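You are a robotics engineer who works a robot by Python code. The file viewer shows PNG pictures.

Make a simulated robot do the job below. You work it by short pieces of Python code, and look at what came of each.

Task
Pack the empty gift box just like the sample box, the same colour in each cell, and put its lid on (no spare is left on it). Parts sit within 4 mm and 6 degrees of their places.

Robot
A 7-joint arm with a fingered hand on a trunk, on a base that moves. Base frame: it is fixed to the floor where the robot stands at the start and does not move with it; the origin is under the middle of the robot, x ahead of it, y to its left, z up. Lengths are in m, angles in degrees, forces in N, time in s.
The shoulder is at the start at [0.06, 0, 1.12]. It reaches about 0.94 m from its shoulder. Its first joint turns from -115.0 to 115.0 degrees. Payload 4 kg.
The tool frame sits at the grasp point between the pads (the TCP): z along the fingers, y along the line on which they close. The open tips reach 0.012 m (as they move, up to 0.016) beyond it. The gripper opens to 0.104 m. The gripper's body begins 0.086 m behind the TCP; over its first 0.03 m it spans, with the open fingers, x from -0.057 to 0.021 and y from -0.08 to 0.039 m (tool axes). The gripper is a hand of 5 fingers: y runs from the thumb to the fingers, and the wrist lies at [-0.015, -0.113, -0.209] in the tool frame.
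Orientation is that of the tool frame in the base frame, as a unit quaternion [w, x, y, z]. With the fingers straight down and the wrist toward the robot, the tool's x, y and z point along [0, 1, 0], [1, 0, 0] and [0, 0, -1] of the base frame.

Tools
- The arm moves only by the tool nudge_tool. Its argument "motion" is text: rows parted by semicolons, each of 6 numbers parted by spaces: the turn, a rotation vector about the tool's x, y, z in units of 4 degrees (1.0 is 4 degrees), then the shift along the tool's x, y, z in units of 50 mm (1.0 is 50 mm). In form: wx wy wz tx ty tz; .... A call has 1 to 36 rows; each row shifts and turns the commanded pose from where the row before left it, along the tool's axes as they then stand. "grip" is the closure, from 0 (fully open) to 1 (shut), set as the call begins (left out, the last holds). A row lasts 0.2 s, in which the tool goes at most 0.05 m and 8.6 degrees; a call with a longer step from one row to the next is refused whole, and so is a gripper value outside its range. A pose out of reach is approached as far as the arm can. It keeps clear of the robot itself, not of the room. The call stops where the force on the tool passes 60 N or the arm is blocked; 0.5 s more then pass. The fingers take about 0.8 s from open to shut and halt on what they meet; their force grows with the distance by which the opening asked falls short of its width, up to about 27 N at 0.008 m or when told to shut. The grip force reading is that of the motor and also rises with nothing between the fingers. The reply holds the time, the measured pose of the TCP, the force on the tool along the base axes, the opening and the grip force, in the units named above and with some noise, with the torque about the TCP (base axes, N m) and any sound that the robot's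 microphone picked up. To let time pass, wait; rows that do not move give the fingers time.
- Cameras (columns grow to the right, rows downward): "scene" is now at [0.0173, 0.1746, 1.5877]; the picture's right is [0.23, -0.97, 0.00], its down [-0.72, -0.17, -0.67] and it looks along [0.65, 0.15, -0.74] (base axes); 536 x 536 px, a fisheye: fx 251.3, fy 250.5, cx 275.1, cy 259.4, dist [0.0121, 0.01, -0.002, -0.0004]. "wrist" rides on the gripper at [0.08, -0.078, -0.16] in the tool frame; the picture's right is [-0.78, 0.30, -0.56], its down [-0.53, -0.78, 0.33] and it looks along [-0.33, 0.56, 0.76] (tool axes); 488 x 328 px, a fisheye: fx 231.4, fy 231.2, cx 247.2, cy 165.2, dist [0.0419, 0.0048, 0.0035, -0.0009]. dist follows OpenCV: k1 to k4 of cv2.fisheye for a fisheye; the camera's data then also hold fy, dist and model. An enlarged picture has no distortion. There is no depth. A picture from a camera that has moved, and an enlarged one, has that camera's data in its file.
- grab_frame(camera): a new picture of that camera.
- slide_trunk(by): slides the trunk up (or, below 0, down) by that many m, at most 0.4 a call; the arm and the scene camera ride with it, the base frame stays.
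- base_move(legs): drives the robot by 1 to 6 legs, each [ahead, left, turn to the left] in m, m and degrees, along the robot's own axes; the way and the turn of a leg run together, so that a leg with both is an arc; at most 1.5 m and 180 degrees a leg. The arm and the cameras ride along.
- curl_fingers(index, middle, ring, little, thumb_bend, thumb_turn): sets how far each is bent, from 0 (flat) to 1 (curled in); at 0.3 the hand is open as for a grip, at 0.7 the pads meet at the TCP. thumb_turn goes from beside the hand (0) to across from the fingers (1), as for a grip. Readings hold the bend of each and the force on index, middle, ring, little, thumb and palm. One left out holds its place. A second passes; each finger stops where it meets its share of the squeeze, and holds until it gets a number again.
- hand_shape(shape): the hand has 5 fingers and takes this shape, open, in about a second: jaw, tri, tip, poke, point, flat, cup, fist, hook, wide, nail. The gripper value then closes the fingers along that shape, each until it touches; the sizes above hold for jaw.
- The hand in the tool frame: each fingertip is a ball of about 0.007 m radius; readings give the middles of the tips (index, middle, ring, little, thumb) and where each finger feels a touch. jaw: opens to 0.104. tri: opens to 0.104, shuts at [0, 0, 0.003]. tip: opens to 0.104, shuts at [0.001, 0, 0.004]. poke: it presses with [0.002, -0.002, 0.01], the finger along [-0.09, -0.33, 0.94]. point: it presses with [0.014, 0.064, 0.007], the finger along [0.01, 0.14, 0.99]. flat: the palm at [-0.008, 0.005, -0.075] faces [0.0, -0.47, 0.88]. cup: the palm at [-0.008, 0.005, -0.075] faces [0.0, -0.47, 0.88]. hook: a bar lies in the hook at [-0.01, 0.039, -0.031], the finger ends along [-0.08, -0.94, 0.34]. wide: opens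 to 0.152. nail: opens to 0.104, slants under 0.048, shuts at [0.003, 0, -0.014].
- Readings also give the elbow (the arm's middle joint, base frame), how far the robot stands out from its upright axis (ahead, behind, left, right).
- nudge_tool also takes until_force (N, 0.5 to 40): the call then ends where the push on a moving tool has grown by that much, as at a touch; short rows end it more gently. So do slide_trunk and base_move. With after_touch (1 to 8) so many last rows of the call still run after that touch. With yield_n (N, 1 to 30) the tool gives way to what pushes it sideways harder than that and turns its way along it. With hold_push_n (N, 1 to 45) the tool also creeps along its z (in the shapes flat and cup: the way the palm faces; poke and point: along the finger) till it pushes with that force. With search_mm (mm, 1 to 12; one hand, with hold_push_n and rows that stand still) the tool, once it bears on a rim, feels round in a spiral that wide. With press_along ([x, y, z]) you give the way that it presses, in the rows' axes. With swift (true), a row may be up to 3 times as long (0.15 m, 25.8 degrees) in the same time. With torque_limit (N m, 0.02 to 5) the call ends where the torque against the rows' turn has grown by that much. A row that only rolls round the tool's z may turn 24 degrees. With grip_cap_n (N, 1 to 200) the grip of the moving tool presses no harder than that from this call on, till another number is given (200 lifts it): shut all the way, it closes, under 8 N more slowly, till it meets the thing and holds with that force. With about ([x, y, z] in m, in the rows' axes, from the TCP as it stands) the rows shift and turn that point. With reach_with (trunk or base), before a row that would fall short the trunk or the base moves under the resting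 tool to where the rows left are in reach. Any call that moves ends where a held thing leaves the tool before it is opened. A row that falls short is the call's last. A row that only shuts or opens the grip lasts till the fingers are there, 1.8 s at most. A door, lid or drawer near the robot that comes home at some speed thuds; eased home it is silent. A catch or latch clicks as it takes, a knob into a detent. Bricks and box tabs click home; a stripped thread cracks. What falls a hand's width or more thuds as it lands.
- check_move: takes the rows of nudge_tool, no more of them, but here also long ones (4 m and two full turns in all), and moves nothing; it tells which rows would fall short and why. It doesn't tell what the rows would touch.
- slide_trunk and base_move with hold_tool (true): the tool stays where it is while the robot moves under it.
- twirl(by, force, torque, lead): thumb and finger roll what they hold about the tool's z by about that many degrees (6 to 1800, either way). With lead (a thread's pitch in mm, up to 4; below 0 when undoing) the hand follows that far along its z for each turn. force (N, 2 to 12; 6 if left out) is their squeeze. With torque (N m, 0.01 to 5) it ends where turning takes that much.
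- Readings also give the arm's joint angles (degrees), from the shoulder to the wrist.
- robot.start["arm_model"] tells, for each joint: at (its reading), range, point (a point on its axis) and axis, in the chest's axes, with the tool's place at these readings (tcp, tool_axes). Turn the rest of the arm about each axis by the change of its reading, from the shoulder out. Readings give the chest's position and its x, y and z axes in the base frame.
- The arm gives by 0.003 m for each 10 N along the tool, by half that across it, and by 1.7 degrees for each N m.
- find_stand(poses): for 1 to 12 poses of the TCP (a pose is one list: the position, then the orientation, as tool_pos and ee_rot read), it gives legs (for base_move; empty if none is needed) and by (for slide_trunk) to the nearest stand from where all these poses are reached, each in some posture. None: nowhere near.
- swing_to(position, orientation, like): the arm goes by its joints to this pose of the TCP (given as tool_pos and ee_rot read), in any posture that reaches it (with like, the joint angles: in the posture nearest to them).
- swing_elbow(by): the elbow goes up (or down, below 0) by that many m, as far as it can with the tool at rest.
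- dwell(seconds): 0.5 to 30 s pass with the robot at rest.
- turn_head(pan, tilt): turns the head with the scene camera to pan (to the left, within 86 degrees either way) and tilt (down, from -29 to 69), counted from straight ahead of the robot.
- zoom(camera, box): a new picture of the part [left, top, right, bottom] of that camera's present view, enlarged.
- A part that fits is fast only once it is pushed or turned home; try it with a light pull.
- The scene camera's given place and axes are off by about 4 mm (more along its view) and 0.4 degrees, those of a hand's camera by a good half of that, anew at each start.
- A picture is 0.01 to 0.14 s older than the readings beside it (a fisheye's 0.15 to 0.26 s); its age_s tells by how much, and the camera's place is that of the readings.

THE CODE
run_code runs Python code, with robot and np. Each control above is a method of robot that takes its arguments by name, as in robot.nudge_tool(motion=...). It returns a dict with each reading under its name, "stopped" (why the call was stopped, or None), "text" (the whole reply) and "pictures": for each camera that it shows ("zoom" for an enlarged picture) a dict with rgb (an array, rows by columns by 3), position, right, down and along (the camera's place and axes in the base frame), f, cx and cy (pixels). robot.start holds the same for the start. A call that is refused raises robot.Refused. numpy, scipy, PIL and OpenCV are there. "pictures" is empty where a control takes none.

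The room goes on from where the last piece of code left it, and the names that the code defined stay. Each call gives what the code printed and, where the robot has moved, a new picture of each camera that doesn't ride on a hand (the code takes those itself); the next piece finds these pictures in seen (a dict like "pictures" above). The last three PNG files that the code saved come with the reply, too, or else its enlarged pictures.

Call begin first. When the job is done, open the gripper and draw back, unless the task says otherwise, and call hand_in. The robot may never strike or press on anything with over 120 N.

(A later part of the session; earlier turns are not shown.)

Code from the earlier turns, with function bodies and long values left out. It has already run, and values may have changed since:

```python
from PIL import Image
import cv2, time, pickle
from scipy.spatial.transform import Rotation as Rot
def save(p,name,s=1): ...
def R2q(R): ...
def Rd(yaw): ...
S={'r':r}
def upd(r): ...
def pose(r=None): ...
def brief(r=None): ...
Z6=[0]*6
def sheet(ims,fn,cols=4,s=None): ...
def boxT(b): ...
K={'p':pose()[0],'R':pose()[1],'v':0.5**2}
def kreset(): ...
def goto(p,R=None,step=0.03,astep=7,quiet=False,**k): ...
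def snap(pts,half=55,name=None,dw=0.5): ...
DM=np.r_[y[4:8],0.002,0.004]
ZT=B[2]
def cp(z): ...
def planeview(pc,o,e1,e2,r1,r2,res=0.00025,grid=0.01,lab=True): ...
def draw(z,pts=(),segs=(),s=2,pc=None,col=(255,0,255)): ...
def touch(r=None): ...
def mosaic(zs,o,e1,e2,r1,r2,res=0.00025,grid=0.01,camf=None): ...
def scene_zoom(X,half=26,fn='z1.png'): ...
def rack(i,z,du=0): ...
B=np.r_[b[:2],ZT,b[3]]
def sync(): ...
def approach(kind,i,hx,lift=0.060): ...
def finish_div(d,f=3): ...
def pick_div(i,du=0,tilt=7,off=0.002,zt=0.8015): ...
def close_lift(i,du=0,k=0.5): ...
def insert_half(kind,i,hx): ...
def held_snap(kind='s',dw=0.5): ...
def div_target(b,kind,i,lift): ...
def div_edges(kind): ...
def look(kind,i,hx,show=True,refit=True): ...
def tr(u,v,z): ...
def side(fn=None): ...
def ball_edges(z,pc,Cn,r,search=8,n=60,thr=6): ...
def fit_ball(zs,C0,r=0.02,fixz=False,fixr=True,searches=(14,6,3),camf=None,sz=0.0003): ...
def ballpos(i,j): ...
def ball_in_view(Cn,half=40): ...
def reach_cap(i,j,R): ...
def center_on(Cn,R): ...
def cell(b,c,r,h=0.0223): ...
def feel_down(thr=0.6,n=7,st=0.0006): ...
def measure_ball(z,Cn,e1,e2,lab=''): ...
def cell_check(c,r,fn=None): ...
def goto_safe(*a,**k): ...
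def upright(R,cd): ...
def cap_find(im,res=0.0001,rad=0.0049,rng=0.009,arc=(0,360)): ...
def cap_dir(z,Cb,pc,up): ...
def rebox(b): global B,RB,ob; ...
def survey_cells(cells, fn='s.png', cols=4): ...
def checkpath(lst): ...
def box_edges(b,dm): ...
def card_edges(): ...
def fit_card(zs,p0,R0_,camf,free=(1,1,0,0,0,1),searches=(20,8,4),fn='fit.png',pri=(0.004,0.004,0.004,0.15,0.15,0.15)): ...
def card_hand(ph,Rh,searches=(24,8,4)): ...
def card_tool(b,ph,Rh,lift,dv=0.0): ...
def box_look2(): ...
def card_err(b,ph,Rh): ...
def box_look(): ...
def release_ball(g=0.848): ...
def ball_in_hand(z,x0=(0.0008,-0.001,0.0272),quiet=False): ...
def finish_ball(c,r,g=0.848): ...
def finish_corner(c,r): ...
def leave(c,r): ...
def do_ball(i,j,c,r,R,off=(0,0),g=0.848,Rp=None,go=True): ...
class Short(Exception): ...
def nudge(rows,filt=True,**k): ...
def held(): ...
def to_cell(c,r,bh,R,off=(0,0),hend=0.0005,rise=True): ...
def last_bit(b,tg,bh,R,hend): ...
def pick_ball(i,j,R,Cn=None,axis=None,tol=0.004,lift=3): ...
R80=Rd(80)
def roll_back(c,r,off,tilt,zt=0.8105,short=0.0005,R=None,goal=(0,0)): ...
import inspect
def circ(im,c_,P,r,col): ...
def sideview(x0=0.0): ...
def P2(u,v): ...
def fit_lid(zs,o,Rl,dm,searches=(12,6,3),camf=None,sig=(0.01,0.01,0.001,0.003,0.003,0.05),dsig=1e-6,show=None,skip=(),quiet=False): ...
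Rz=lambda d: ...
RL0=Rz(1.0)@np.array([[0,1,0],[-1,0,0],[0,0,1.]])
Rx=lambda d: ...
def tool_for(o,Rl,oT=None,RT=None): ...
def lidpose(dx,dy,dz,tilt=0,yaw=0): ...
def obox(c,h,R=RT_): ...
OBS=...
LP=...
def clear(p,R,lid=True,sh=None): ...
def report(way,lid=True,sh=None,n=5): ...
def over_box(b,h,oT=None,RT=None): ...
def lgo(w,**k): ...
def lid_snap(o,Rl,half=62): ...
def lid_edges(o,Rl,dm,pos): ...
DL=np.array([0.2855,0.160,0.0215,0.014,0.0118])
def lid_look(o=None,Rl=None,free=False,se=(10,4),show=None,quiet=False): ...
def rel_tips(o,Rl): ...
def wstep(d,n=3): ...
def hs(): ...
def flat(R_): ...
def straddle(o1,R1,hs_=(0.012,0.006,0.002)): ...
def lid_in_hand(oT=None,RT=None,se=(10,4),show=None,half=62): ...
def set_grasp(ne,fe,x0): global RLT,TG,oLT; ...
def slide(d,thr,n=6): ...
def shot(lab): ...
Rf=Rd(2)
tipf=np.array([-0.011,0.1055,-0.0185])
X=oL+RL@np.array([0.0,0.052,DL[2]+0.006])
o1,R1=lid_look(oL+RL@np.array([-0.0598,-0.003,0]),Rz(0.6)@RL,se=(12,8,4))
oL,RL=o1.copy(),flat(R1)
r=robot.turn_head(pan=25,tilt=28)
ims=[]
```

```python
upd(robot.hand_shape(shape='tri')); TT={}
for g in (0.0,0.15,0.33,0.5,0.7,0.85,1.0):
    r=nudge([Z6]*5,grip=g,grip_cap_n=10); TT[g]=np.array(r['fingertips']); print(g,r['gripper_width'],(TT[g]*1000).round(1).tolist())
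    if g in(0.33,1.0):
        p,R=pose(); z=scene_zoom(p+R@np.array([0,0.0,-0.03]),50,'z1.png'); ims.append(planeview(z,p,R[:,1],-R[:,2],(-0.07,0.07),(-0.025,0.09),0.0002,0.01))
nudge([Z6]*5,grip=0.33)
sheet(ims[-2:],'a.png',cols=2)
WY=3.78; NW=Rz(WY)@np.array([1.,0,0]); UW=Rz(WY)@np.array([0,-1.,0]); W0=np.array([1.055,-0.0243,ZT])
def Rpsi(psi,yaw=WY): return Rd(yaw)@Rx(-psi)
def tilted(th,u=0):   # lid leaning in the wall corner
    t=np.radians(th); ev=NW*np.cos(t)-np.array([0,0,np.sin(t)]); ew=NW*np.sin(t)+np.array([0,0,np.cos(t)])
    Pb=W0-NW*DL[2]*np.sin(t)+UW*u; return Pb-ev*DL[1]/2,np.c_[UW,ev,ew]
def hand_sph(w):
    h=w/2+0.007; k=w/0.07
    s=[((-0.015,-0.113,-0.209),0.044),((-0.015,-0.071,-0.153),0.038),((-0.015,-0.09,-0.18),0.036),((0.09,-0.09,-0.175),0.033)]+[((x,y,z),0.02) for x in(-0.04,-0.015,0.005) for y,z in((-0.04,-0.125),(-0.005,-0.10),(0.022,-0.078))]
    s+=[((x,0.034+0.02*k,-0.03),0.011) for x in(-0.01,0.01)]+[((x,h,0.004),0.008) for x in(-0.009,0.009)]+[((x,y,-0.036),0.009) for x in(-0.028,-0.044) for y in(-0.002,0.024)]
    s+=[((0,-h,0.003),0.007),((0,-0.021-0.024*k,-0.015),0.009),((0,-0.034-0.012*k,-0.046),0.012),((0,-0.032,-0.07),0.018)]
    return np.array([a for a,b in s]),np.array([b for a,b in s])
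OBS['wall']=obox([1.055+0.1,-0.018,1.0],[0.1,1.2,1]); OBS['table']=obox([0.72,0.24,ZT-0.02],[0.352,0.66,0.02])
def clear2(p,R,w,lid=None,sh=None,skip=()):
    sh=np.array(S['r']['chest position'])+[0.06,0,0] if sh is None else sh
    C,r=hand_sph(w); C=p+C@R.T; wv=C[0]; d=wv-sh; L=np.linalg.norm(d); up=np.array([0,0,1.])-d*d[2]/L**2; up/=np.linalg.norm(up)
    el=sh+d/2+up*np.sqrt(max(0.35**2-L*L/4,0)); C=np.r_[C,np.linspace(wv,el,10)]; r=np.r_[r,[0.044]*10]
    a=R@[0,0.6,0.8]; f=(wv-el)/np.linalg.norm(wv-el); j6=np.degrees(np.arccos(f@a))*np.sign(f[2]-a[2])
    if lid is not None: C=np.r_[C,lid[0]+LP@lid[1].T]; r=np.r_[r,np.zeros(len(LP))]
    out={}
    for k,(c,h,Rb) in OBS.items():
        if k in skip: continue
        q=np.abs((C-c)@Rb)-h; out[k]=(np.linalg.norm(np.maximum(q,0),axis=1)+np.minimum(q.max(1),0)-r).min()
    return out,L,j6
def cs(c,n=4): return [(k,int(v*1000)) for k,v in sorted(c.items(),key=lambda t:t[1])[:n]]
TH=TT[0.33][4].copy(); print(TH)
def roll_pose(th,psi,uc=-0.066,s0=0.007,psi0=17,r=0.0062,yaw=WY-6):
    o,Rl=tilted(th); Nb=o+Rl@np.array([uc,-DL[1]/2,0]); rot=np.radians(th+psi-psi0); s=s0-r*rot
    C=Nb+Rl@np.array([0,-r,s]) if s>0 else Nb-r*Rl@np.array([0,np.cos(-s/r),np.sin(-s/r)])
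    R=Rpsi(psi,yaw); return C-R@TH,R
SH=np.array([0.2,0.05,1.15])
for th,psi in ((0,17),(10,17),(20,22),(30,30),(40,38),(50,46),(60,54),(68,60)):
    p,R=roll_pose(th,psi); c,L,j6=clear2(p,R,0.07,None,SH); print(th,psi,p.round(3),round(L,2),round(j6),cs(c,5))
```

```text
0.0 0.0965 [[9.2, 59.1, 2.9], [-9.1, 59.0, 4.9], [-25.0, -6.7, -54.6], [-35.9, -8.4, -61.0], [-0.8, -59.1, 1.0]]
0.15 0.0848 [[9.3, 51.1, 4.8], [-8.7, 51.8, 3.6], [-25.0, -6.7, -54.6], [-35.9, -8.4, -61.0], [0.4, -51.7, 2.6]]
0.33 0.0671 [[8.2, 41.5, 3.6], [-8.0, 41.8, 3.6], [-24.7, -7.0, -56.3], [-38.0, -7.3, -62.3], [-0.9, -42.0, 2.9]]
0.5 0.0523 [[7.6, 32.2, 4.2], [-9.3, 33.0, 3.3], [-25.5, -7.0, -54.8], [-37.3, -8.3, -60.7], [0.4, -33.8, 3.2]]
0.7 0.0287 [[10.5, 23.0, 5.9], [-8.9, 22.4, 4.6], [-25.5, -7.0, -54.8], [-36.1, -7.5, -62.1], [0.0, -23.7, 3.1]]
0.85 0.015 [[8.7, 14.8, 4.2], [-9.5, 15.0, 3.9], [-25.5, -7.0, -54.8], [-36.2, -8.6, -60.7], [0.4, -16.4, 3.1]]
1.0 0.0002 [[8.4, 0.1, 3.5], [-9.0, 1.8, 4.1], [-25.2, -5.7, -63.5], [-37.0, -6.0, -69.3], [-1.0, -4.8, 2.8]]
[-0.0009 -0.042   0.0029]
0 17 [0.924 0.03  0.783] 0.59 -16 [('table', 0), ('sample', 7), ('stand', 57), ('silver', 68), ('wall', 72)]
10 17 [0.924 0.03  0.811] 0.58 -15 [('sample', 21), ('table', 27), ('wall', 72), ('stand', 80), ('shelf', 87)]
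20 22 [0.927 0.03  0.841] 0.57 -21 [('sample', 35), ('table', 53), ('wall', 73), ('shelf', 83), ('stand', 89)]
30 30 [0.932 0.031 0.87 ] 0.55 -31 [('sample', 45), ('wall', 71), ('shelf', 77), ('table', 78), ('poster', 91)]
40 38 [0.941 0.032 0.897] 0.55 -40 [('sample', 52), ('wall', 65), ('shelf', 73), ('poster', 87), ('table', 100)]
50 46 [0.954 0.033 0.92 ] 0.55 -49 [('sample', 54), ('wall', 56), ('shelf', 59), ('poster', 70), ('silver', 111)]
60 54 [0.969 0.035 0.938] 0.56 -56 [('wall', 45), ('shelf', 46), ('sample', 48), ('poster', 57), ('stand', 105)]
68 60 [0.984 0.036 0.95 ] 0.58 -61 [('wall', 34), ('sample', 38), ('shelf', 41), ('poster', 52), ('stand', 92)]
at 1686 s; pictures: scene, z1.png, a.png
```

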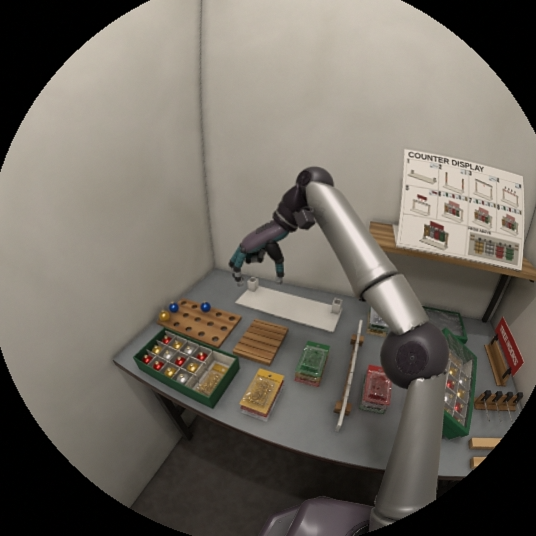

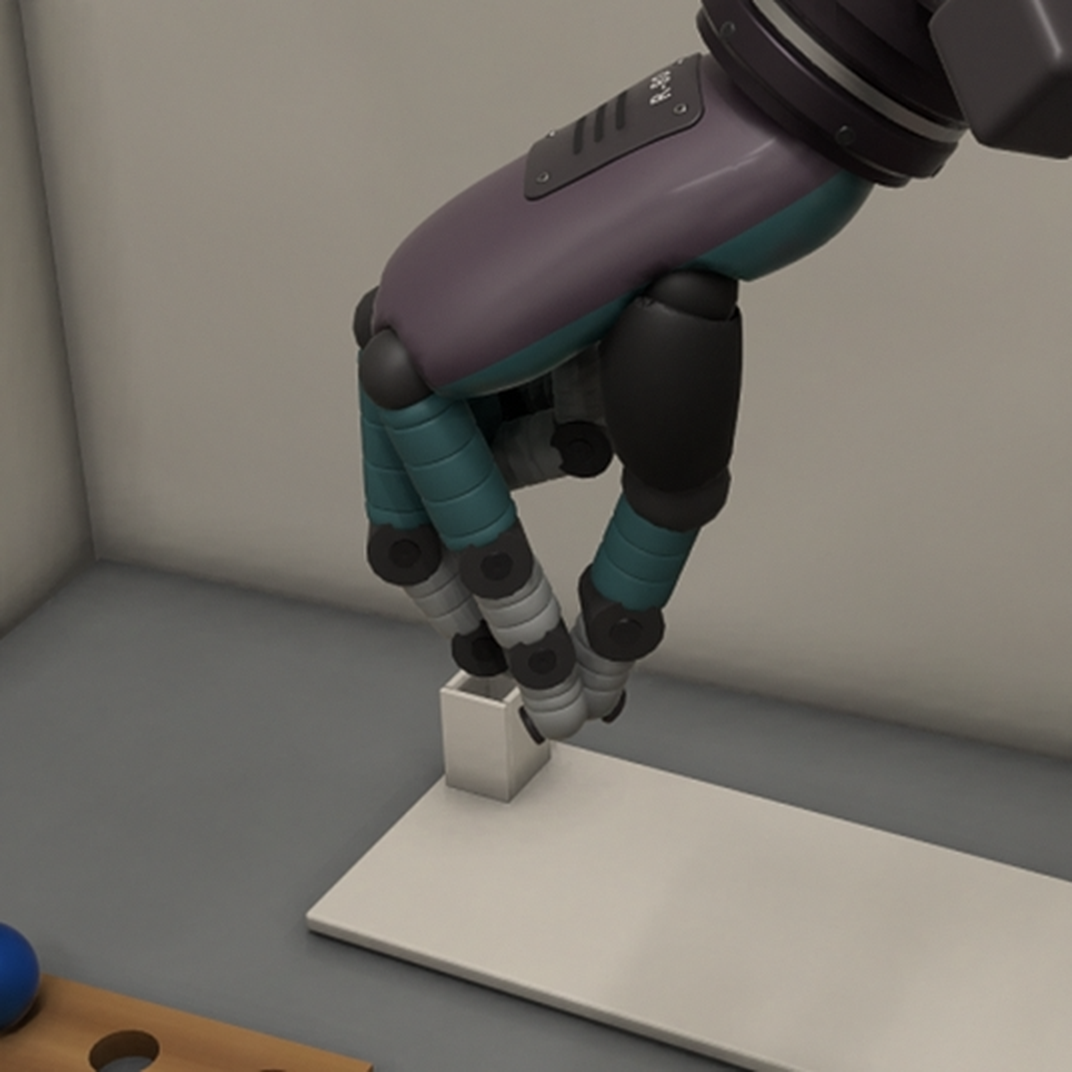

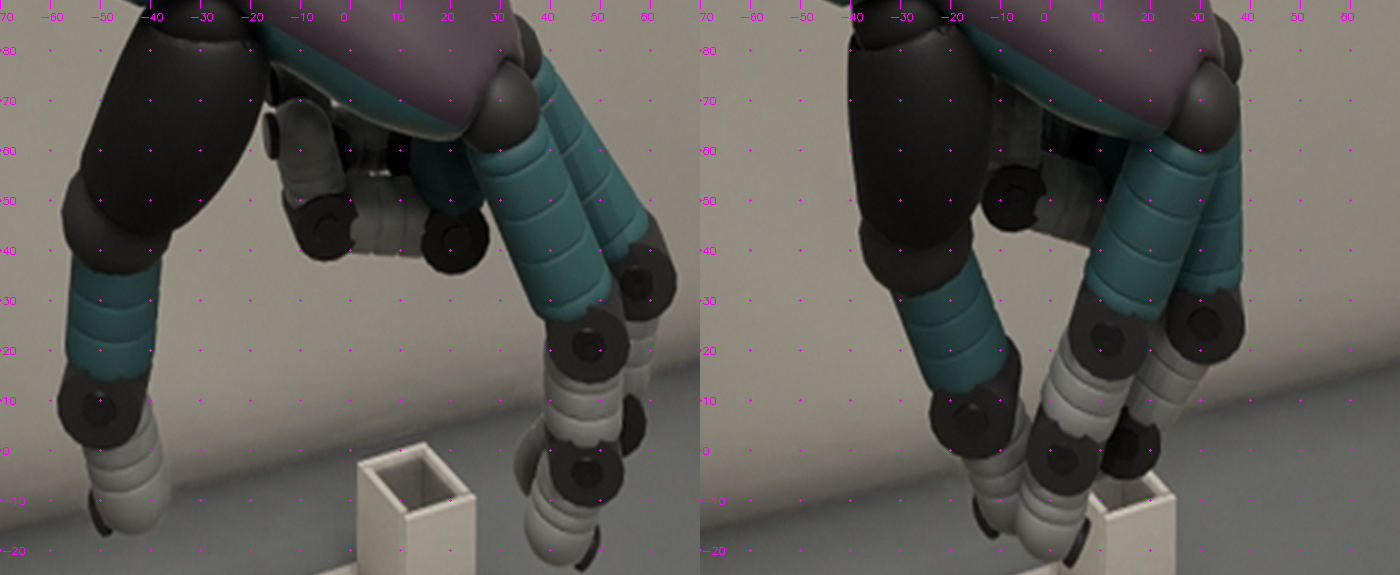

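```python
def set_pinch(dl=17,d=0.028,u=0.0):
    global RPT,oPT
    t=np.radians(dl); RPT=np.array([[-1,0,0],[0,-np.sin(t),np.cos(t)],[0,np.cos(t),np.sin(t)]]).T
    oPT=np.array([0,0,0.003])+RPT@np.array([-u,DL[1]/2-d,-DL[2]+0.0005])
set_pinch(); print(np.linalg.det(RPT))
def carry(x,y,z,th,yaw=WY):
    R=Rpsi(107-th,yaw); p=np.array([x,y,z]); return p,R,(p+R@oPT,R@RPT)
def rep2(way,sh,n=6,skip=()):
    for a,b in zip(way[:-1],way[1:]):
        best={}; Lm=0; js=[]
        for t in np.linspace(0,1,n+1):
            p,R,l=carry(*((1-t)*np.array(a)+t*np.array(b))); o,L,j6=clear2(p,R,0.005,l,sh,skip); Lm=max(Lm,L); js.append(j6)
            for k in o: best[k]=min(best.get(k,9),o[k])
        print(b,'reach %.2f j6 %.0f'%(Lm,js[-1]),cs(best,5))
for th in (55,60,65):
    p,R=tool_for(*tilted(th),oPT,RPT); print(th,p.round(4),cs(clear2(p,R,0.005,None,SH)[0],4))
WC=[(0.987,-0.028,0.888,60,WY),(0.96,-0.028,0.915,60,WY),(0.93,-0.028,0.94,50,WY),(0.905,0.03,0.965,40,WY),(0.895,0.20,0.97,38,WY),(0.70,0.28,0.985,38,WY),(0.50,0.50,1.0,38,WY),(0.41,0.665,0.96,35,WY)]
rep2(WC,SH)
def on_box(th,dv=0.004,dh=0.0,du=0.0,b=None):
    o_,Rb=boxT(B if b is None else b); t=np.radians(th); Rl=Rb@Rx(-th)
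    piv=o_+Rb@np.array([du,DM[1]/2,DM[2]+dh])      # outer edge of the far rim
    return piv-Rl@np.array([0,DL[1]/2-0.002-dv,DL[2]-0.0005]),Rl
for sh in ([0.2,0.05,1.15],[0.2,0.05,0.86],[0.12,0.2,0.86],[0.06,0.2,0.75],[0.06,0.1,0.75]):
    p,R=tool_for(*on_box(20,0.009),oPT,RPT); c,L,j6=clear2(p,R,0.005,None,np.array(sh)); print(sh,p.round(3),round(L,2),round(j6),cs(c,2))
print(robot.find_stand(poses=[list(p)+list(R2q(R))])['text'])
```

```text
0.9999999999999999
55 [ 0.9767 -0.0295  0.8834] [('sample', -3), ('stand', 59), ('wall', 61), ('red', 97)]
60 [ 0.9865 -0.0288  0.8882] [('sample', 18), ('wall', 51), ('stand', 84), ('shelf', 91)]
65 [ 0.9969 -0.0281  0.8921] [('sample', 39), ('wall', 40), ('shelf', 73), ('poster', 85)]
(0.96, -0.028, 0.915, 60, 3.78) reach 0.60 j6 -49 [('wall', -1), ('table', 0), ('sample', 17), ('silver', 27), ('shelf', 64)]
(0.93, -0.028, 0.94, 50, 3.78) reach 0.57 j6 -65 [('wall', 25), ('sample', 25), ('silver', 26), ('table', 27), ('shelf', 48)]
(0.905, 0.03, 0.965, 40, 3.78) reach 0.54 j6 -80 [('sample', 9), ('silver', 23), ('shelf', 33), ('wall', 36), ('poster', 45)]
(0.895, 0.2, 0.97, 38, 3.78) reach 0.52 j6 -82 [('sample', 11), ('leg', 16), ('shelf', 31), ('bracket', 33), ('wall', 37)]
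(0.7, 0.28, 0.985, 38, 3.78) reach 0.52 j6 -103 [('leg', 16), ('bracket', 27), ('shelf', 31), ('wall', 37), ('silver', 42)]
(0.5, 0.5, 1.0, 38, 3.78) reach 0.46 j6 -101 [('silver', 60), ('rail', 69), ('red', 86), ('socket', 100), ('table', 125)]
(0.41, 0.665, 0.96, 35, 3.78) reach 0.63 j6 -103 [('table', 105), ('rail', 152), ('red', 202), ('socket', 268), ('silver', 269)]
[0.2, 0.05, 1.15] [0.41  0.665 0.859] 0.71 -106 [('table', 51), ('rail', 289)]
[0.2, 0.05, 0.86] [0.41  0.665 0.859] 0.6 -110 [('table', 51), ('rail', 317)]
[0.12, 0.2, 0.86] [0.41  0.665 0.859] 0.46 -114 [('table', 51), ('rail', 397)]
[0.06, 0.2, 0.75] [0.41  0.665 0.859] 0.46 -103 [('table', 51), ('rail', 391)]
[0.06, 0.1, 0.75] [0.41  0.665 0.859] 0.55 -98 [('table', 51), ('rail', 359)]
legs: [[0.0, 0.075, 0.0]]
by: 0.0
at 1686 s; pictures: scene
```

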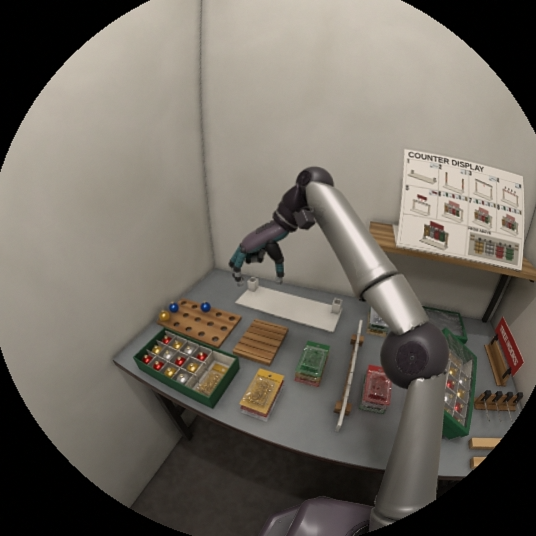

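```python
from scipy.optimize import minimize
def lane(v):
    m=9
    for y in np.linspace(-0.028,0.19,9):
        p,R,l=carry(v[0]-0.066*y,y,v[1],v[2]*100); m=min(m,min(clear2(p,R,0.005,l,SH)[0].values()))
    return -m
s=minimize(lane,[0.91,0.975,0.45],method='Nelder-Mead',options=dict(xatol=5e-4,fatol=2e-4,initial_simplex=[[0.91,0.975,0.45],[0.89,0.975,0.45],[0.91,0.99,0.45],[0.91,0.975,0.5]])); print(s.x,s.fun)
goto([0.66,0.28,1.02],Rd(20),quiet=True); print(S['r']['joint angles'])
r=robot.turn_head(pan=10,tilt=45); upd(r)
r=robot.slide_trunk(by=0.28,hold_tool=True); upd(r); kreset(); print(r['stopped'],r['joint angles'],r['chest position']); brief()
pS,RS=np.array([0.74,0.20,1.0]),Rpsi(40)
r=robot.swing_to(position=list(pS),orientation=list(R2q(RS)),like=[-12,10,0,110,0,-55,0]); upd(r); kreset(); print(r['text'])
```

```text
[0.8612 0.9767 0.4533] -0.03590448905028379
[5.7, 9.9, 37.6, 78.6, -14.0, 57.0, 13.3]
None [-11.1, 24.3, 18.0, 108.4, -44.5, 15.0, 45.1] [0.1406, 0.0501, 1.143]
t1695 p [0.6609 0.2801 1.0214] yaw 20.2 z [ 0.001  0.002 -1.   ] F [0.0, -0.1, 0.3] T [0.0, 0.03, 0.01] w 0.0706 gf 0.1 ff [0.0, 0.0, 0.0, 0.0, 0.0, 0.0] stop None
time: 1697.8
tool_pos: [0.7403, 0.1991, 0.9997]
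ee_rot: [0.232, 0.643, 0.687, 0.248]
wrist_force: [0.4, 0.2, 0.1]
torque: [0.02, -0.01, -0.01]
gripper_width: 0.0706
gripper_force: 0.0
shape: tri
bend: [0.43, 0.43, 0.95, 0.96, 0.43, 0.99]
finger forces: [0.0, 0.0, 0.0, 0.0, 0.1, 0.0]
fingertips: [[0.009, 0.0422, 0.0034], [-0.0091, 0.0411, 0.0044], [-0.0253, -0.0069, -0.0552], [-0.0362, -0.0077, -0.0624], [-0.0001, -0.0432, 0.0028]]
joint angles: [-19.5, 38.8, 0.9, 120.8, 19.4, -57.6, -7.2]
elbow: [0.4076, 0.122, 1.4191]
trunk travel left (down, up): [-0.724, 0.266]
robot x, y, heading: [0.1403, 0.0498, 0.1]
stands out: [0.649, 0.276, 0.276, 0.276]
chest position: [0.1403, 0.0502, 1.144]
chest axes: [[1.0, 0.0033, -0.0014], [-0.0033, 1.0, -0.0011], [0.0014, 0.0011, 1.0]]
head pan, tilt: [10.1, 44.9]
at 1698 s; pictures: scene
```

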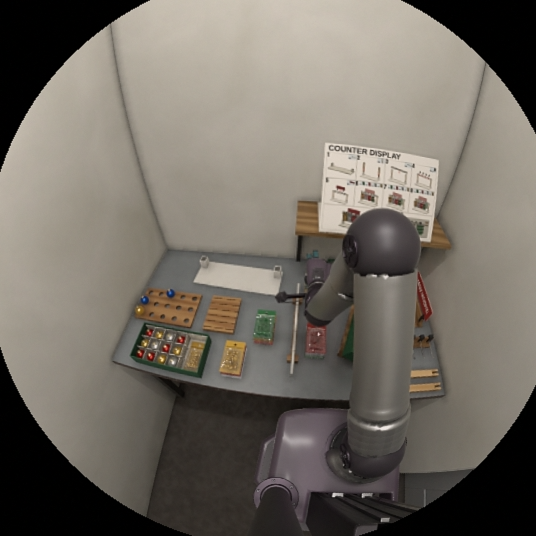

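```python
def J(): r=S['r']; print('   j',r['joint angles'],'el',r['elbow'],'chest',r['chest position'])
pH,RH=tool_for(*on_box(20,0.009,0.05),oPT,RPT); pB,RB_=tool_for(*on_box(20,0.009),oPT,RPT)
way=[carry(0.72,0.25,0.99,45)[:2],carry(0.55,0.45,1.02,45)[:2],carry(0.42,0.665,1.02,45)[:2],(pH,RH),(pB,RB_)]
checkpath(way)
for p_,R_ in way[:2]: goto(p_,R_); J()
```

```text
13 would fall short: row 13 (row 13: the arm would meet the robot's body; short by 0.047 m and 0.0 degrees; the last pose is in reach with the trunk moved by -0.15 m; with reach_with the robot looks for a place from which the rows are in reach)
fingertips at the last pose, as now bent (base frame): [[0.416, 0.676, 0.9], [0.417, 0.658, 0.9], [0.357, 0.638, 0.854], [0.35, 0.627, 0.853], [0.411, 0.666, 0.815]]
t1699 p [0.7208 0.2497 0.9892] yaw 3.8 z [ 0.883  0.058 -0.466] F [0.7, -0.1, -0.2] T [-0.01, 0.01, -0.01] w 0.0706 gf 0.1 ff [0.0, 0.0, 0.0, 0.0, 0.0, 0.0] stop None
   j [-28.2, 56.7, 2.5, 117.2, 25.4, -94.7, -4.4] el [0.4554, 0.1878, 1.3371] chest [0.1404, 0.0505, 1.144]
t1702 p [0.5477 0.45   1.0204] yaw 3.8 z [ 0.883  0.058 -0.466] F [-0.5, 0.8, -0.5] T [0.01, -0.03, -0.02] w 0.0706 gf 0.1 ff [0.0, 0.1, 0.1, 0.0, 0.0, 0.1] stop None
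   j [-61.1, 54.7, 13.9, 109.3, 60.3, -101.7, -20.2] el [0.3384, 0.3007, 1.3461] chest [0.1409, 0.0511, 1.144]
at 1702 s; pictures: scene
```

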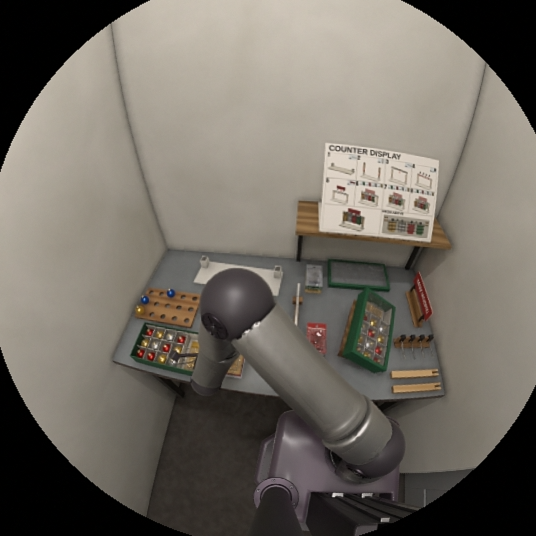

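```python
r=robot.base_move(legs=[[-0.14,0.08,0]],hold_tool=True); upd(r); kreset(); print(r['stopped']); J()
r=robot.slide_trunk(by=-0.33,hold_tool=True); upd(r); kreset(); print(r['stopped']); J(); brief()
checkpath(way[2:]+[(pB+[-0.01,0,-0.01],Rpsi(55,3.36))])
r=robot.turn_head(pan=45,tilt=40); upd(r)
for p_,R_ in way[2:4]: goto(p_,R_); J()
snap([]); save(S['w'],'a.png',2)
```

```text
None
   j [-46.3, 53.5, 2.8, 109.6, 43.1, -88.5, -13.2] el [0.2535, 0.3337, 1.3521] chest [0.0011, 0.13, 1.1453]
None
   j [-44.6, 10.5, 4.6, 103.3, 58.2, -55.7, -52.6] el [0.1037, 0.1716, 1.1625] chest [0.0, 0.1294, 0.8152]
t1711 p [0.549  0.4473 1.0212] yaw 3.7 z [ 0.883  0.059 -0.465] F [0.3, -0.2, 0.8] T [0.02, 0.01, 0.0] w 0.0706 gf 0.0 ff [0.1, 0.1, 0.0, 0.1, 0.1, 0.0] stop None
9 every row is in reach
fingertips at the last pose, as now bent (base frame): [[0.426, 0.678, 0.88], [0.427, 0.66, 0.88], [0.352, 0.64, 0.874], [0.346, 0.628, 0.877], [0.377, 0.666, 0.811]]
t1715 p [0.4196 0.6664 1.0187] yaw 3.7 z [ 0.882  0.056 -0.468] F [-0.1, 0.0, -0.3] T [-0.02, 0.01, -0.03] w 0.0706 gf 0.0 ff [0.0, 0.0, 0.0, 0.0, 0.0, 0.0] stop None
   j [-66.1, 32.4, 15.5, 74.2, 69.4, -81.2, -72.6] el [0.1358, 0.3006, 1.1143] chest [-0.0006, 0.1291, 0.8157]
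t1716 p [0.4075 0.6661 0.9105] yaw 0.9 z [ 0.996  0.065 -0.057] F [-0.2, 0.4, 1.1] T [0.01, 0.0, -0.01] w 0.0706 gf 0.0 ff [0.0, 0.1, 0.1, 0.0, 0.0, 0.0] stop None
   j [-71.9, 49.2, 4.6, 82.8, 50.4, -102.0, -47.1] el [0.1407, 0.3793, 1.041] chest [-0.001, 0.129, 0.8143]
at 1717 s; pictures: scene, a.png
```

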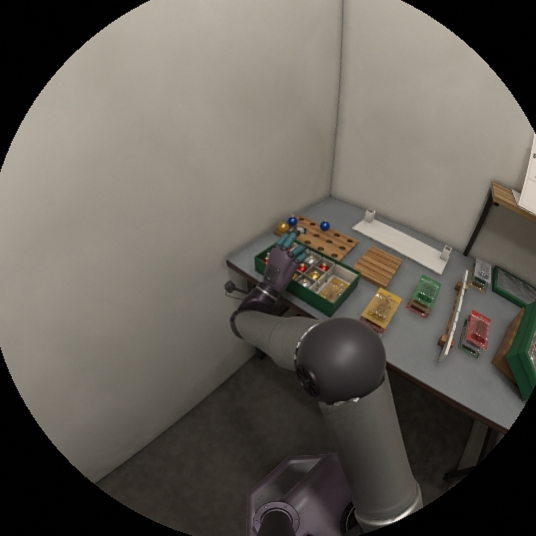

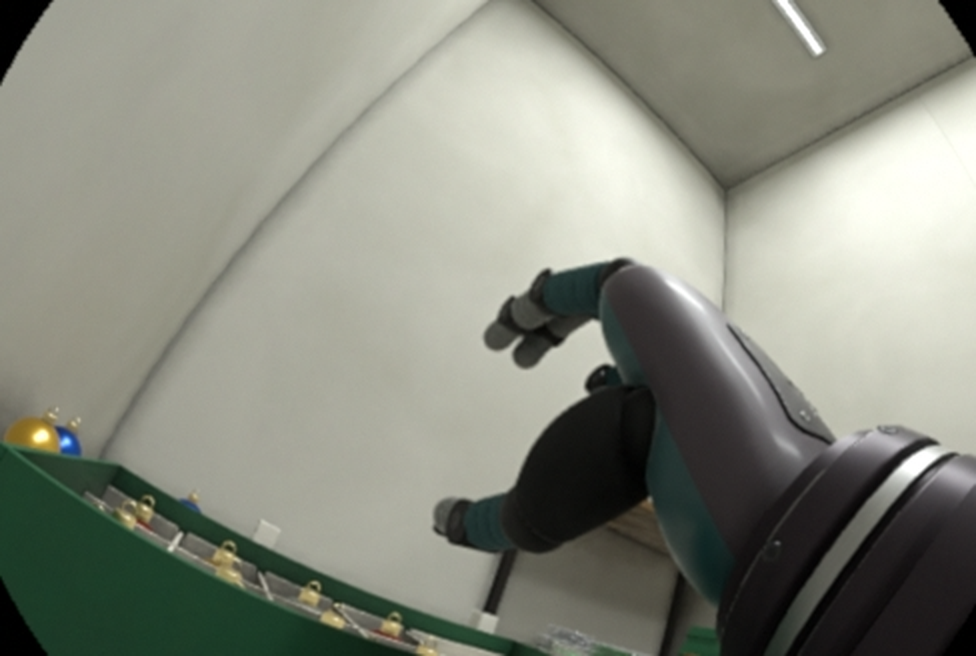

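```python
for p_,R_ in (way[2],way[1]): goto(p_,R_,quiet=True)
r=robot.slide_trunk(by=0.33,hold_tool=True); upd(r); kreset()
r=robot.base_move(legs=[[0.14,-0.08,0]],hold_tool=True); upd(r); kreset(); J()
r=robot.turn_head(pan=-10,tilt=45); upd(r); kreset()
goto(*way[0],quiet=True); goto([0.76,0.18,0.98],Rpsi(35),quiet=True); J()
RP=dict(uc=-0.075,yaw=WY-8)
p0,R0=roll_pose(0,17,**RP)
for d in ([-0.09,0.07,0.13],[-0.045,0.03,0.07],[-0.02,0.01,0.035],[-0.014,0,0.012],[-0.014,0,0.0],[0,0,0]):
    c,L,j6=clear2(p0+d,R0,0.07); print(d,round(L,2),round(j6),cs(c,4))
for d in ([-0.09,0.07,0.13],[-0.045,0.03,0.07],[-0.022,0.01,0.035]):
    goto(p0+d,R0,step=0.015,quiet=True); J()
o1,R1=lid_look(se=(16,8,4)); print(o1,np.degrees(np.arctan2(R1[1,1],R1[0,1]))); rel_tips(o1,R1); save(S['w'],'a.png',2)
```

```text
j [-60.8, 54.5, 14.0, 109.3, 60.2, -101.2, -20.5] el [0.3376, 0.3001, 1.3468] chest [0.1402, 0.0526, 1.1441]
   j [-24.7, 41.1, -10.4, 116.9, 13.8, -48.7, 1.6] el [0.4069, 0.1463, 1.4106] chest [0.1414, 0.0498, 1.1428]
[-0.09, 0.07, 0.13] 0.47 -21 [('shelf', 54), ('poster', 67), ('silver', 71), ('sample', 94)]
[-0.045, 0.03, 0.07] 0.52 -20 [('silver', 55), ('stand', 63), ('sample', 64), ('table', 69)]
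[-0.02, 0.01, 0.035] 0.56 -18 [('sample', 34), ('table', 34), ('stand', 65), ('silver', 70)]
[-0.014, 0, 0.012] 0.57 -18 [('table', 11), ('sample', 21), ('stand', 64), ('silver', 76)]
[-0.014, 0, 0.0] 0.57 -19 [('table', 0), ('sample', 15), ('stand', 53), ('silver', 72)]
[0, 0, 0] 0.59 -16 [('table', 0), ('sample', 16), ('stand', 57), ('silver', 66)]
   j [-15.5, 50.5, -12.0, 95.6, 13.3, -18.6, 2.3] el [0.4586, 0.122, 1.3669] chest [0.1412, 0.0513, 1.1428]
   j [-6.4, 62.1, -7.3, 83.2, 6.5, -18.7, 3.5] el [0.504, 0.0855, 1.3082] chest [0.1415, 0.051, 1.1428]
   j [-2.8, 68.9, -5.5, 75.3, 3.7, -17.9, 3.8] el [0.5243, 0.0661, 1.2715] chest [0.1417, 0.0509, 1.1428]
lid d [-0.37 -0.42 -0.02] rot [ 0.11 -0.04  0.04] dm [285.5 160.   21.5  14.   11.8] med 0.16 n 501 ['bl-1', 'tl-1', 'tl1', 'ts-1', 'ts1', 'wl-1', 'wl1', 'ws-1']
[ 0.9664 -0.0247  0.7613] 2.760783517600956
tips in lid frame (mm) [[-79.8, -17.9, 43.7], [-61.9, -20.8, 42.5], [-53.6, -85.6, 85.6], [-43.1, -89.7, 92.3], [-80.7, -100.3, 19.5]]
at 1741 s; pictures: scene, a.png
```

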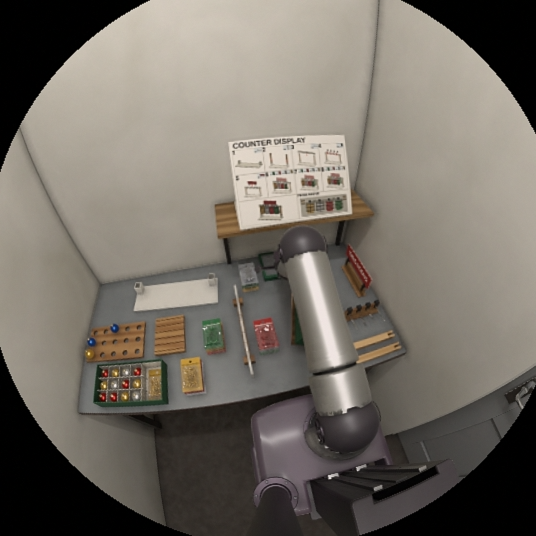

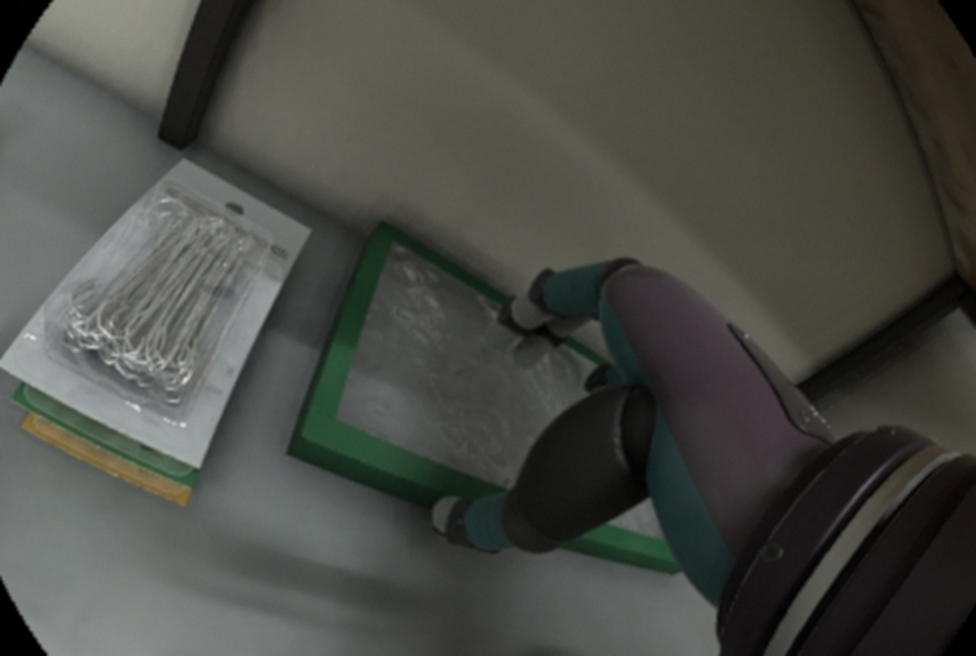

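```python
oL,RL=o1.copy(),flat(R1); oL[2]=ZT
nudge([Z6],grip_cap_n=200,filt=False)
RP=dict(uc=-0.075,yaw=WY-8,psi0=19); p0,R0=roll_pose(0,19,**RP); print(cs(clear2(p0,R0,0.07)[0]))
goto(p0+[-0.016,0.003,0.015],R0,step=0.005,quiet=True); goto(p0+[-0.016,0,0.004],R0,step=0.003,until_force=2,quiet=True)
for k in range(9):
    r=wstep([0,0,-0.0008],2)
    if r['mean force'][2]>0.9: break
touch(); print('thumb z',(pose()[0]+pose()[1]@np.array(r['fingertips'][4]))[2]-ZT)
r=wstep([0,0,0.001],2); touch()
for k in range(26):
    r=wstep(NW*0.001,2); f=np.array(r['mean force'])
    if max(r['finger forces'])>0.3: touch()
    if -f@NW>3.5: break
print(K['p']-p0, pose()[0]-p0)
for k in range(3): upd(robot.dwell(seconds=0.7)); touch(); print(S['r']['fingertips'][4])
```

```text
[('table', 0), ('sample', 0), ('stand', 19), ('red', 33)]
touch [None, None, None, None, [0.0046, -0.0473, 0.0107]] ff [0.0, 0.0, 0.1, 0.1, 1.6, 0.0] F [-0.48, 0.12, 1.67] w 0.0678 p [0.8991, 0.0377, 0.7966]
thumb z 0.007425762079831921
touch [None, None, None, None, [0.0038, -0.0479, 0.0117]] ff [0.0, 0.0, 0.0, 0.0, 2.3, 0.0] F [0.44, 0.8, 2.03] w 0.073 p [0.9002, 0.0368, 0.798]
touch [None, None, None, None, [0.003, -0.0482, 0.0116]] ff [0.1, 0.1, 0.0, 0.0, 2.2, 0.0] F [0.55, 0.29, 1.98] w 0.07 p [0.8991, 0.0372, 0.797]
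touch [None, None, None, None, [0.0034, -0.0483, 0.0113]] ff [0.1, 0.1, 0.0, 0.0, 3.4, 0.0] F [-0.56, 0.03, 3.31] w 0.0701 p [0.8996, 0.0372, 0.7971]
touch [None, None, None, None, [0.0039, -0.0491, 0.0107]] ff [0.1, 0.0, 0.0, 0.0, 2.6, 0.0] F [-1.02, 0.05, 2.93] w 0.0707 p [0.9031, 0.0361, 0.7977]
touch [None, None, None, None, [0.0039, -0.0482, 0.0113]] ff [0.1, 0.1, 0.0, 0.0, 2.4, 0.1] F [-0.56, 0.05, 2.11] w 0.0698 p [0.9036, 0.0371, 0.7965]
touch [None, None, None, None, [0.0035, -0.048, 0.0109]] ff [0.1, 0.0, 0.0, 0.1, 1.4, 0.0] F [-0.51, 0.33, 2.77] w 0.0697 p [0.904, 0.037, 0.7963]
touch [None, None, None, None, [0.0035, -0.0482, 0.0113]] ff [0.1, 0.0, 0.0, 0.0, 1.8, 0.0] F [-0.31, 0.12, 1.77] w 0.0698 p [0.906, 0.0381, 0.7972]
touch [None, None, None, None, [0.0043, -0.0466, 0.0107]] ff [0.0, 0.1, 0.1, 0.1, 2.6, 0.0] F [-1.03, 0.2, 2.27] w 0.0698 p [0.9059, 0.0365, 0.797]
touch [None, None, None, None, [0.004, -0.048, 0.0109]] ff [0.1, 0.0, 0.0, 0.1, 2.0, 0.0] F [-0.1, -0.07, 1.73] w 0.0702 p [0.9071, 0.0386, 0.7978]
touch [None, None, None, None, [0.0038, -0.0471, 0.0116]] ff [0.1, 0.0, 0.0, 0.0, 3.1, 0.0] F [-0.85, -0.01, 3.23] w 0.0702 p [0.9072, 0.0385, 0.7976]
touch [None, None, None, None, [0.0035, -0.0482, 0.0107]] ff [0.0, 0.0, 0.0, 0.1, 3.2, 0.0] F [-0.58, 0.56, 3.25] w 0.0702 p [0.9081, 0.038, 0.7966]
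touch [None, None, None, None, [0.0028, -0.0481, 0.0113]] ff [0.1, 0.1, 0.1, 0.1, 3.0, 0.0] F [-0.87, 0.15, 2.94] w 0.0703 p [0.9101, 0.0379, 0.7979]
touch [None, None, None, None, [0.0047, -0.047, 0.0107]] ff [0.0, 0.1, 0.1, 0.1, 1.3, 0.0] F [-0.34, 0.04, 2.51] w 0.0682 p [0.9109, 0.0379, 0.7965]
touch [None, None, None, None, [0.0033, -0.0483, 0.0107]] ff [0.0, 0.0, 0.1, 0.1, 1.2, 0.0] F [-1.12, -0.41, 2.27] w 0.0689 p [0.9126, 0.0372, 0.7972]
touch [None, None, None, None, [0.0037, -0.0469, 0.0112]] ff [0.0, 0.0, 0.0, 0.0, 3.8, 0.0] F [-0.68, 0.36, 2.56] w 0.0724 p [0.9129, 0.0379, 0.7979]
touch [None, None, None, None, [0.0032, -0.0463, 0.0096]] ff [0.0, 0.0, 0.1, 0.0, 2.3, 0.1] F [-1.26, -0.11, 2.1] w 0.0685 p [0.9143, 0.0374, 0.7961]
touch [None, None, None, None, [0.0031, -0.0453, 0.0097]] ff [0.1, 0.1, 0.1, 0.0, 4.1, 0.0] F [-2.08, 0.15, 3.71] w 0.0717 p [0.9148, 0.0377, 0.798]
touch [None, None, None, None, [0.0023, -0.0445, 0.0104]] ff [0.0, 0.1, 0.0, 0.0, 5.9, 0.0] F [-2.72, -0.25, 2.94] w 0.0721 p [0.915, 0.0368, 0.7976]
touch [None, None, None, None, [0.0016, -0.0441, 0.0093]] ff [0.0, 0.0, 0.0, 0.0, 5.3, 0.1] F [-3.72, -1.26, 3.25] w 0.0707 p [0.9155, 0.0368, 0.7975]
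[0.0021 0.0016 0.0011] [-0.0008  0.0011  0.0021]
touch [None, None, None, None, [0.0028, -0.0419, 0.008]] ff [0.1, 0.1, 0.0, 0.0, 4.2, 0.0] F [-2.6, -0.96, 1.83] w 0.0683 p [0.9177, 0.0385, 0.7969]
[-0.0004, -0.0431, 0.0031]
touch [None, None, None, None, [0.0019, -0.0421, 0.0091]] ff [0.0, 0.0, 0.0, 0.1, 6.2, 0.0] F [-3.18, -1.21, 2.26] w 0.0713 p [0.9175, 0.0386, 0.7974]
[-0.0004, -0.0431, 0.0031]
touch [None, None, None, None, [0.0023, -0.0417, 0.0085]] ff [0.1, 0.0, 0.0, 0.0, 5.7, 0.0] F [-3.49, -1.49, 2.96] w 0.0712 p [0.9176, 0.0386, 0.7974]
[-0.0004, -0.0431, 0.0031]
at 1767 s; pictures: scene
```

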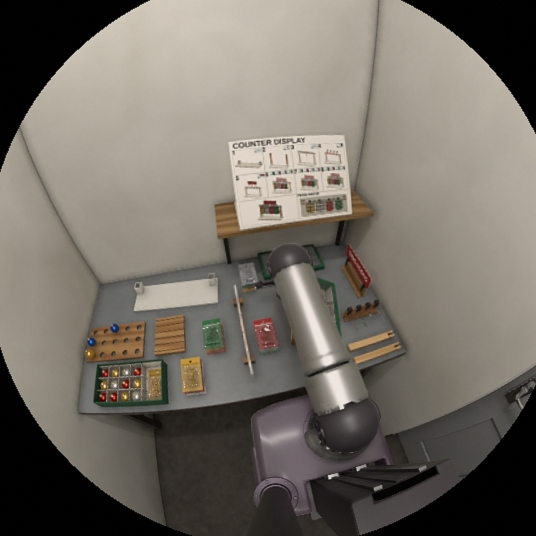

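```python
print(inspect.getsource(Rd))
p,R=pose(); print('psi',np.degrees(np.arccos(-R[2,2])),'x axis',R[:,0])
C,rr=hand_sph(0.07); Cw=p+C@R.T; c,h,Rb=OBS['sample']; q=np.abs((Cw-c)@Rb)-h; dd=np.linalg.norm(np.maximum(q,0),axis=1)-rr; print((dd[:4]*1000).round(1),Cw[:3].round(3))
import re
for n,v in list(globals().items()):
    if inspect.isfunction(v):
        try:
            names=set(v.__code__.co_names)
            for c_ in v.__code__.co_consts:
                if inspect.iscode(c_): names|=set(c_.co_names)
            hit=names&{'R0','p0','J','W0','TH','NW','UW','RB_','way','s','g','cs','TT','WY','SH','pS','RS','A','Bq','D0','D1','R1','R2','o0','fl','sc','am','SC','LP','TG','RL','DL','NE','Rs','Rp','Rf','X','W1','W2','W3','WL','WF','WI','WC','RT_','RP','C','c','h','q'}
            if hit and n not in('tool_for','lidpose','clear','report','lgo','tilted','roll_pose','clear2','carry','rep2','lane'): print(n,hit)
        except Exception as e: pass
```

```text
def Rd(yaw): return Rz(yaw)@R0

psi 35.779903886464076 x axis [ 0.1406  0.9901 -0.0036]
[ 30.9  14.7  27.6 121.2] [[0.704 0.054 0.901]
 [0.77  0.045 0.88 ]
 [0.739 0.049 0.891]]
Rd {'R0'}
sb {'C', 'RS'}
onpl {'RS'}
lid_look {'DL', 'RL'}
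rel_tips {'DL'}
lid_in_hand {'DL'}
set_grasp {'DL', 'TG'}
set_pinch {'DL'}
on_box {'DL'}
at 1767 s; pictures: none, as the robot has not moved
```

```python
print((dd*1000).round(0))
R0=np.array([[0,1,0],[1,0,0],[0,0,-1.]]); print(Rd(80).round(3),R80.round(3))
wstep(-NW*0.004+[0,0,0.001],0); wstep(-NW*0.004+[0,0,0.004],0); wstep([0,0.003,0.012],1); touch(); kreset()
pA,RA=roll_pose(0,19,**RP); print(pA,cs(clear2(pA,RA,0.07)[0]))
goto(pA+[-0.012,0.003,0.02],RA,step=0.004,astep=2); J()
o1,R1=lid_look(tilted(0)[0],flat(tilted(0)[1]),se=(16,8,4)); print(o1,np.degrees(np.arctan2(R1[1,1],R1[0,1])),tilted(0)[0]); rel_tips(o1,R1); save(S['w'],'a.png',2)
```

```text
[ 31.  15.  28. 121.   5.  36.  68.  26.  49.  77.  44.  62.  87. 137. 143. 151. 156.  88. 107.  83. 104. 113.  95.  66.  51.]
[[-0.985  0.174  0.   ]
 [ 0.174  0.985  0.   ]
 [ 0.     0.    -1.   ]] [[-0.985  0.174  0.   ]
 [ 0.174  0.985  0.   ]
 [ 0.     0.    -1.   ]]
touch None ff [0.0, 0.0, 0.0, 0.0, 0.0, 0.1] F [-0.2, 0.6, -0.8] w 0.0701 p [0.9094, 0.0402, 0.8136]
[0.9229 0.0376 0.7848] [('table', 0), ('sample', 14), ('stand', 53), ('silver', 65)]
t1771 p [0.9112 0.0408 0.8038] yaw -4.8 z [ 0.319 -0.026 -0.947] F [0.0, -0.6, -0.7] T [-0.02, -0.01, -0.01] w 0.0701 gf 0.0 ff [0.0, 0.1, 0.0, 0.0, 0.1, 0.1] stop None
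   j [-2.3, 71.9, -5.7, 72.7, 3.6, -20.1, 4.2] el [0.5312, 0.0655, 1.2538] chest [0.1416, 0.0509, 1.1428]
lid d [-0.2   0.61 -1.57] rot [ 0.05 -0.02 -0.15] dm [285.5 160.   21.5  14.   11.8] med 0.23 n 311 ['bl-1', 'tl-1', 'tl1', 'ts1', 'wl-1', 'wl1']
[ 0.975  -0.029   0.7598] 3.6346046159512255 [ 0.9752 -0.0296  0.7614]
tips in lid frame (mm) [[-76.5, -17.1, 32.3], [-58.7, -20.4, 31.0], [-52.0, -86.6, 72.1], [-41.7, -91.2, 78.7], [-80.0, -97.2, 5.4]]
at 1772 s; pictures: scene, a.png
```

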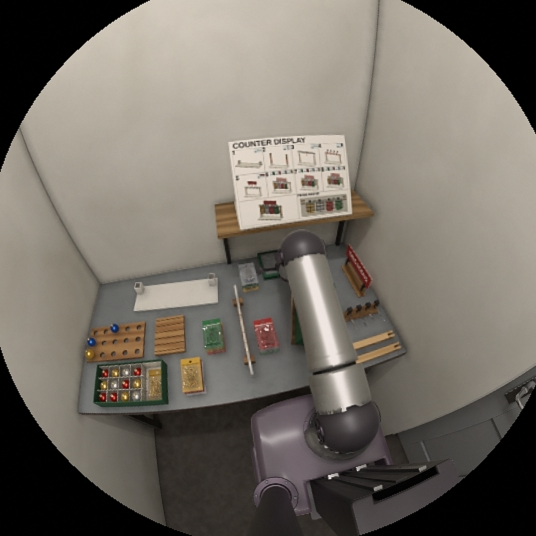

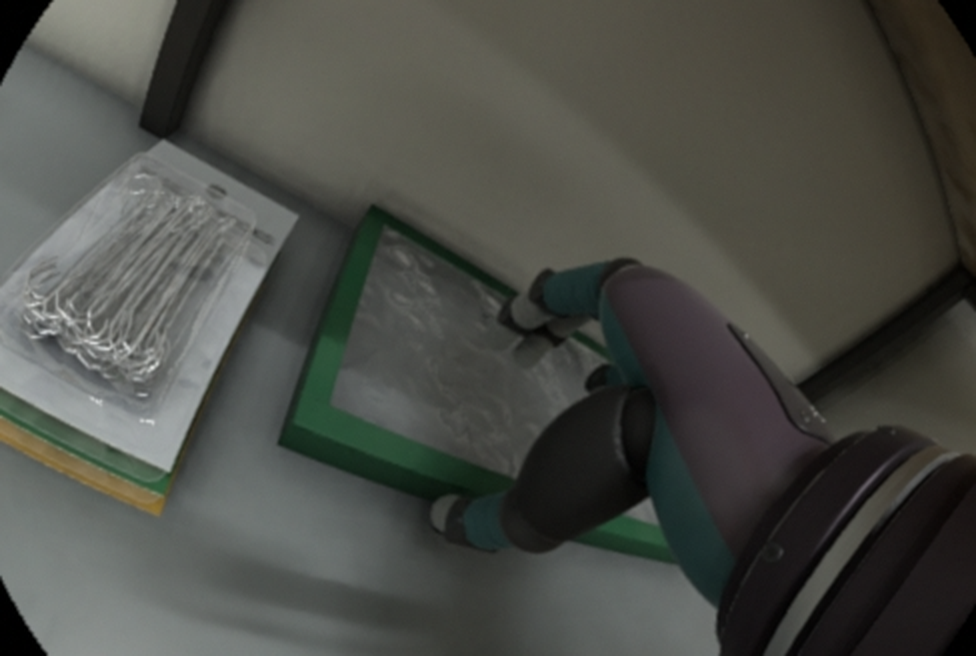

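```python
goto(pA+[-0.006,0,0.006],RA,step=0.003,until_force=2,quiet=True)
for k in range(10):
    r=wstep([0,0,-0.0008],2)
    if r['mean force'][2]>1.0: break
touch()
for k in range(14):
    r=wstep(NW*0.001,2); f=np.array(r['mean force'])
    if -f@NW>4.2: break
touch(); sync(); OFF=tilted(0)[1].T@(K['p']-pA); print('offset u,v,w',OFF*1000)
PS=lambda th:np.interp(th,[0,10,20,30,40,50,60,68],[19,21,26,33,41,49,56,62])
ST_=dict(th=0.0,psi=19.0,cmd=roll_pose(0,19,**RP))
def roll_to(th,psi=None,Ft=4.5,n=3):
    psi=PS(th) if psi is None else psi; r=S['r']; ev=tilted(ST_['th'])[1][:,1]
    N=-np.array(r['mean force'])@ev; dr=np.clip((Ft-N)*0.0003,-0.0008,0.001)
    p_,R_=ST_['cmd']; rows=[]; pc,Rc=K['p'].copy(),K['R'].copy()
    for t in np.linspace(0,1,n+1)[1:]:
        th_=ST_['th']+(th-ST_['th'])*t; pn,Rn=roll_pose(th_,ST_['psi']+(psi-ST_['psi'])*t,**RP)
        d=pn-p_+tilted(th_)[1][:,1]*dr/n; dR=R_.T@Rn
        rows.append([*(np.degrees(Rot.from_matrix(dR).as_rotvec())/4),*(Rc.T@d/0.05)]); Rc=Rc@dR; p_,R_=pn,Rn
    r=nudge(rows+[Z6]*2,filt=False); ST_.update(th=th,psi=psi,cmd=(p_,R_))
    Rl=tilted(th)[1]; f=-Rl.T@np.array(r['mean force']); t=r.get('touch'); pm,Rm=pose()
    tc=None if not t or not t[4] else (np.array(t[4])-np.array(r['fingertips'][4]))*1000
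    print('th %.0f psi %.0f push u,v,w'%(th,psi),f.round(1),'ff',r['finger forces'][4],max(r['finger forces'][:4]),'touch',None if tc is None else tc.round(1),'off',(Rl.T@(pm-p_)*1000).round(1),r['stopped'])
    return f[1]
def see_lid(th,fn='a.png'):
    o,Rl=tilted(th,-0.004); zs=snap([o+Rl@np.array([-0.12,-0.07,0.01]),K['p']+K['R']@TH],45)
    segs=[(o+Rl@(np.array(a)*[DL[0]/2,DL[1]/2,DL[2]]),o+Rl@(np.array(b)*[DL[0]/2,DL[1]/2,DL[2]])) for a,b in (((-1,-1,0),(1,-1,0)),((-1,-1,1),(1,-1,1)),((-1,-1,0),(-1,1,0)),((-1,-1,1),(-1,1,1)))]
    full=cv2.resize(draw(S['w'],[],segs,s=1.5),(726,488)); sheet([full[:,119:607]]+[draw(z,[],segs,s=1) for z in zs],fn,cols=3)
for th in (2,4,6,9,12):
    if roll_to(th)<1.5: break
see_lid(ST_['th'])
```

```text
touch [None, None, None, None, [0.0032, -0.0477, 0.011]] ff [0.1, 0.0, 0.0, 0.0, 3.9, 0.0] F [-0.2, -0.11, 2.48] w 0.0706 p [0.9174, 0.0395, 0.7859]
touch [None, None, None, None, [0.0018, -0.0423, 0.0076]] ff [0.1, 0.0, 0.0, 0.0, 9.0, 0.0] F [-4.25, -0.2, 3.53] w 0.0712 p [0.9239, 0.0385, 0.7855]
offset u,v,w [-0.6497  2.4555  0.449 ]
th 2 psi 19 push u,v,w [-0.3  4.5  1.3] ff 4.8 0.1 touch [0.9 6.4 2.7] off [-1.1  2.1 -2.6] None
th 4 psi 20 push u,v,w [-0.1  5.   0.2] ff 5.1 0.1 touch [1.7 5.  2.6] off [-2.2  1.4 -1.7] None
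th 6 psi 20 push u,v,w [0.2 4.5 0.5] ff 4.7 0.1 touch [1.3 5.7 4.1] off [-1.2  1.  -2.5] None
th 9 psi 21 push u,v,w [-0.1  4.9  0.5] ff 4.4 0.1 touch [1.4 5.9 3.9] off [-0.3  1.   0.1] None
th 12 psi 22 push u,v,w [0.  4.4 0.7] ff 4.2 0.1 touch [-0.2  4.7  3. ] off [-1.4  2.5  0.4] None
at 1795 s; pictures: scene, a.png
```

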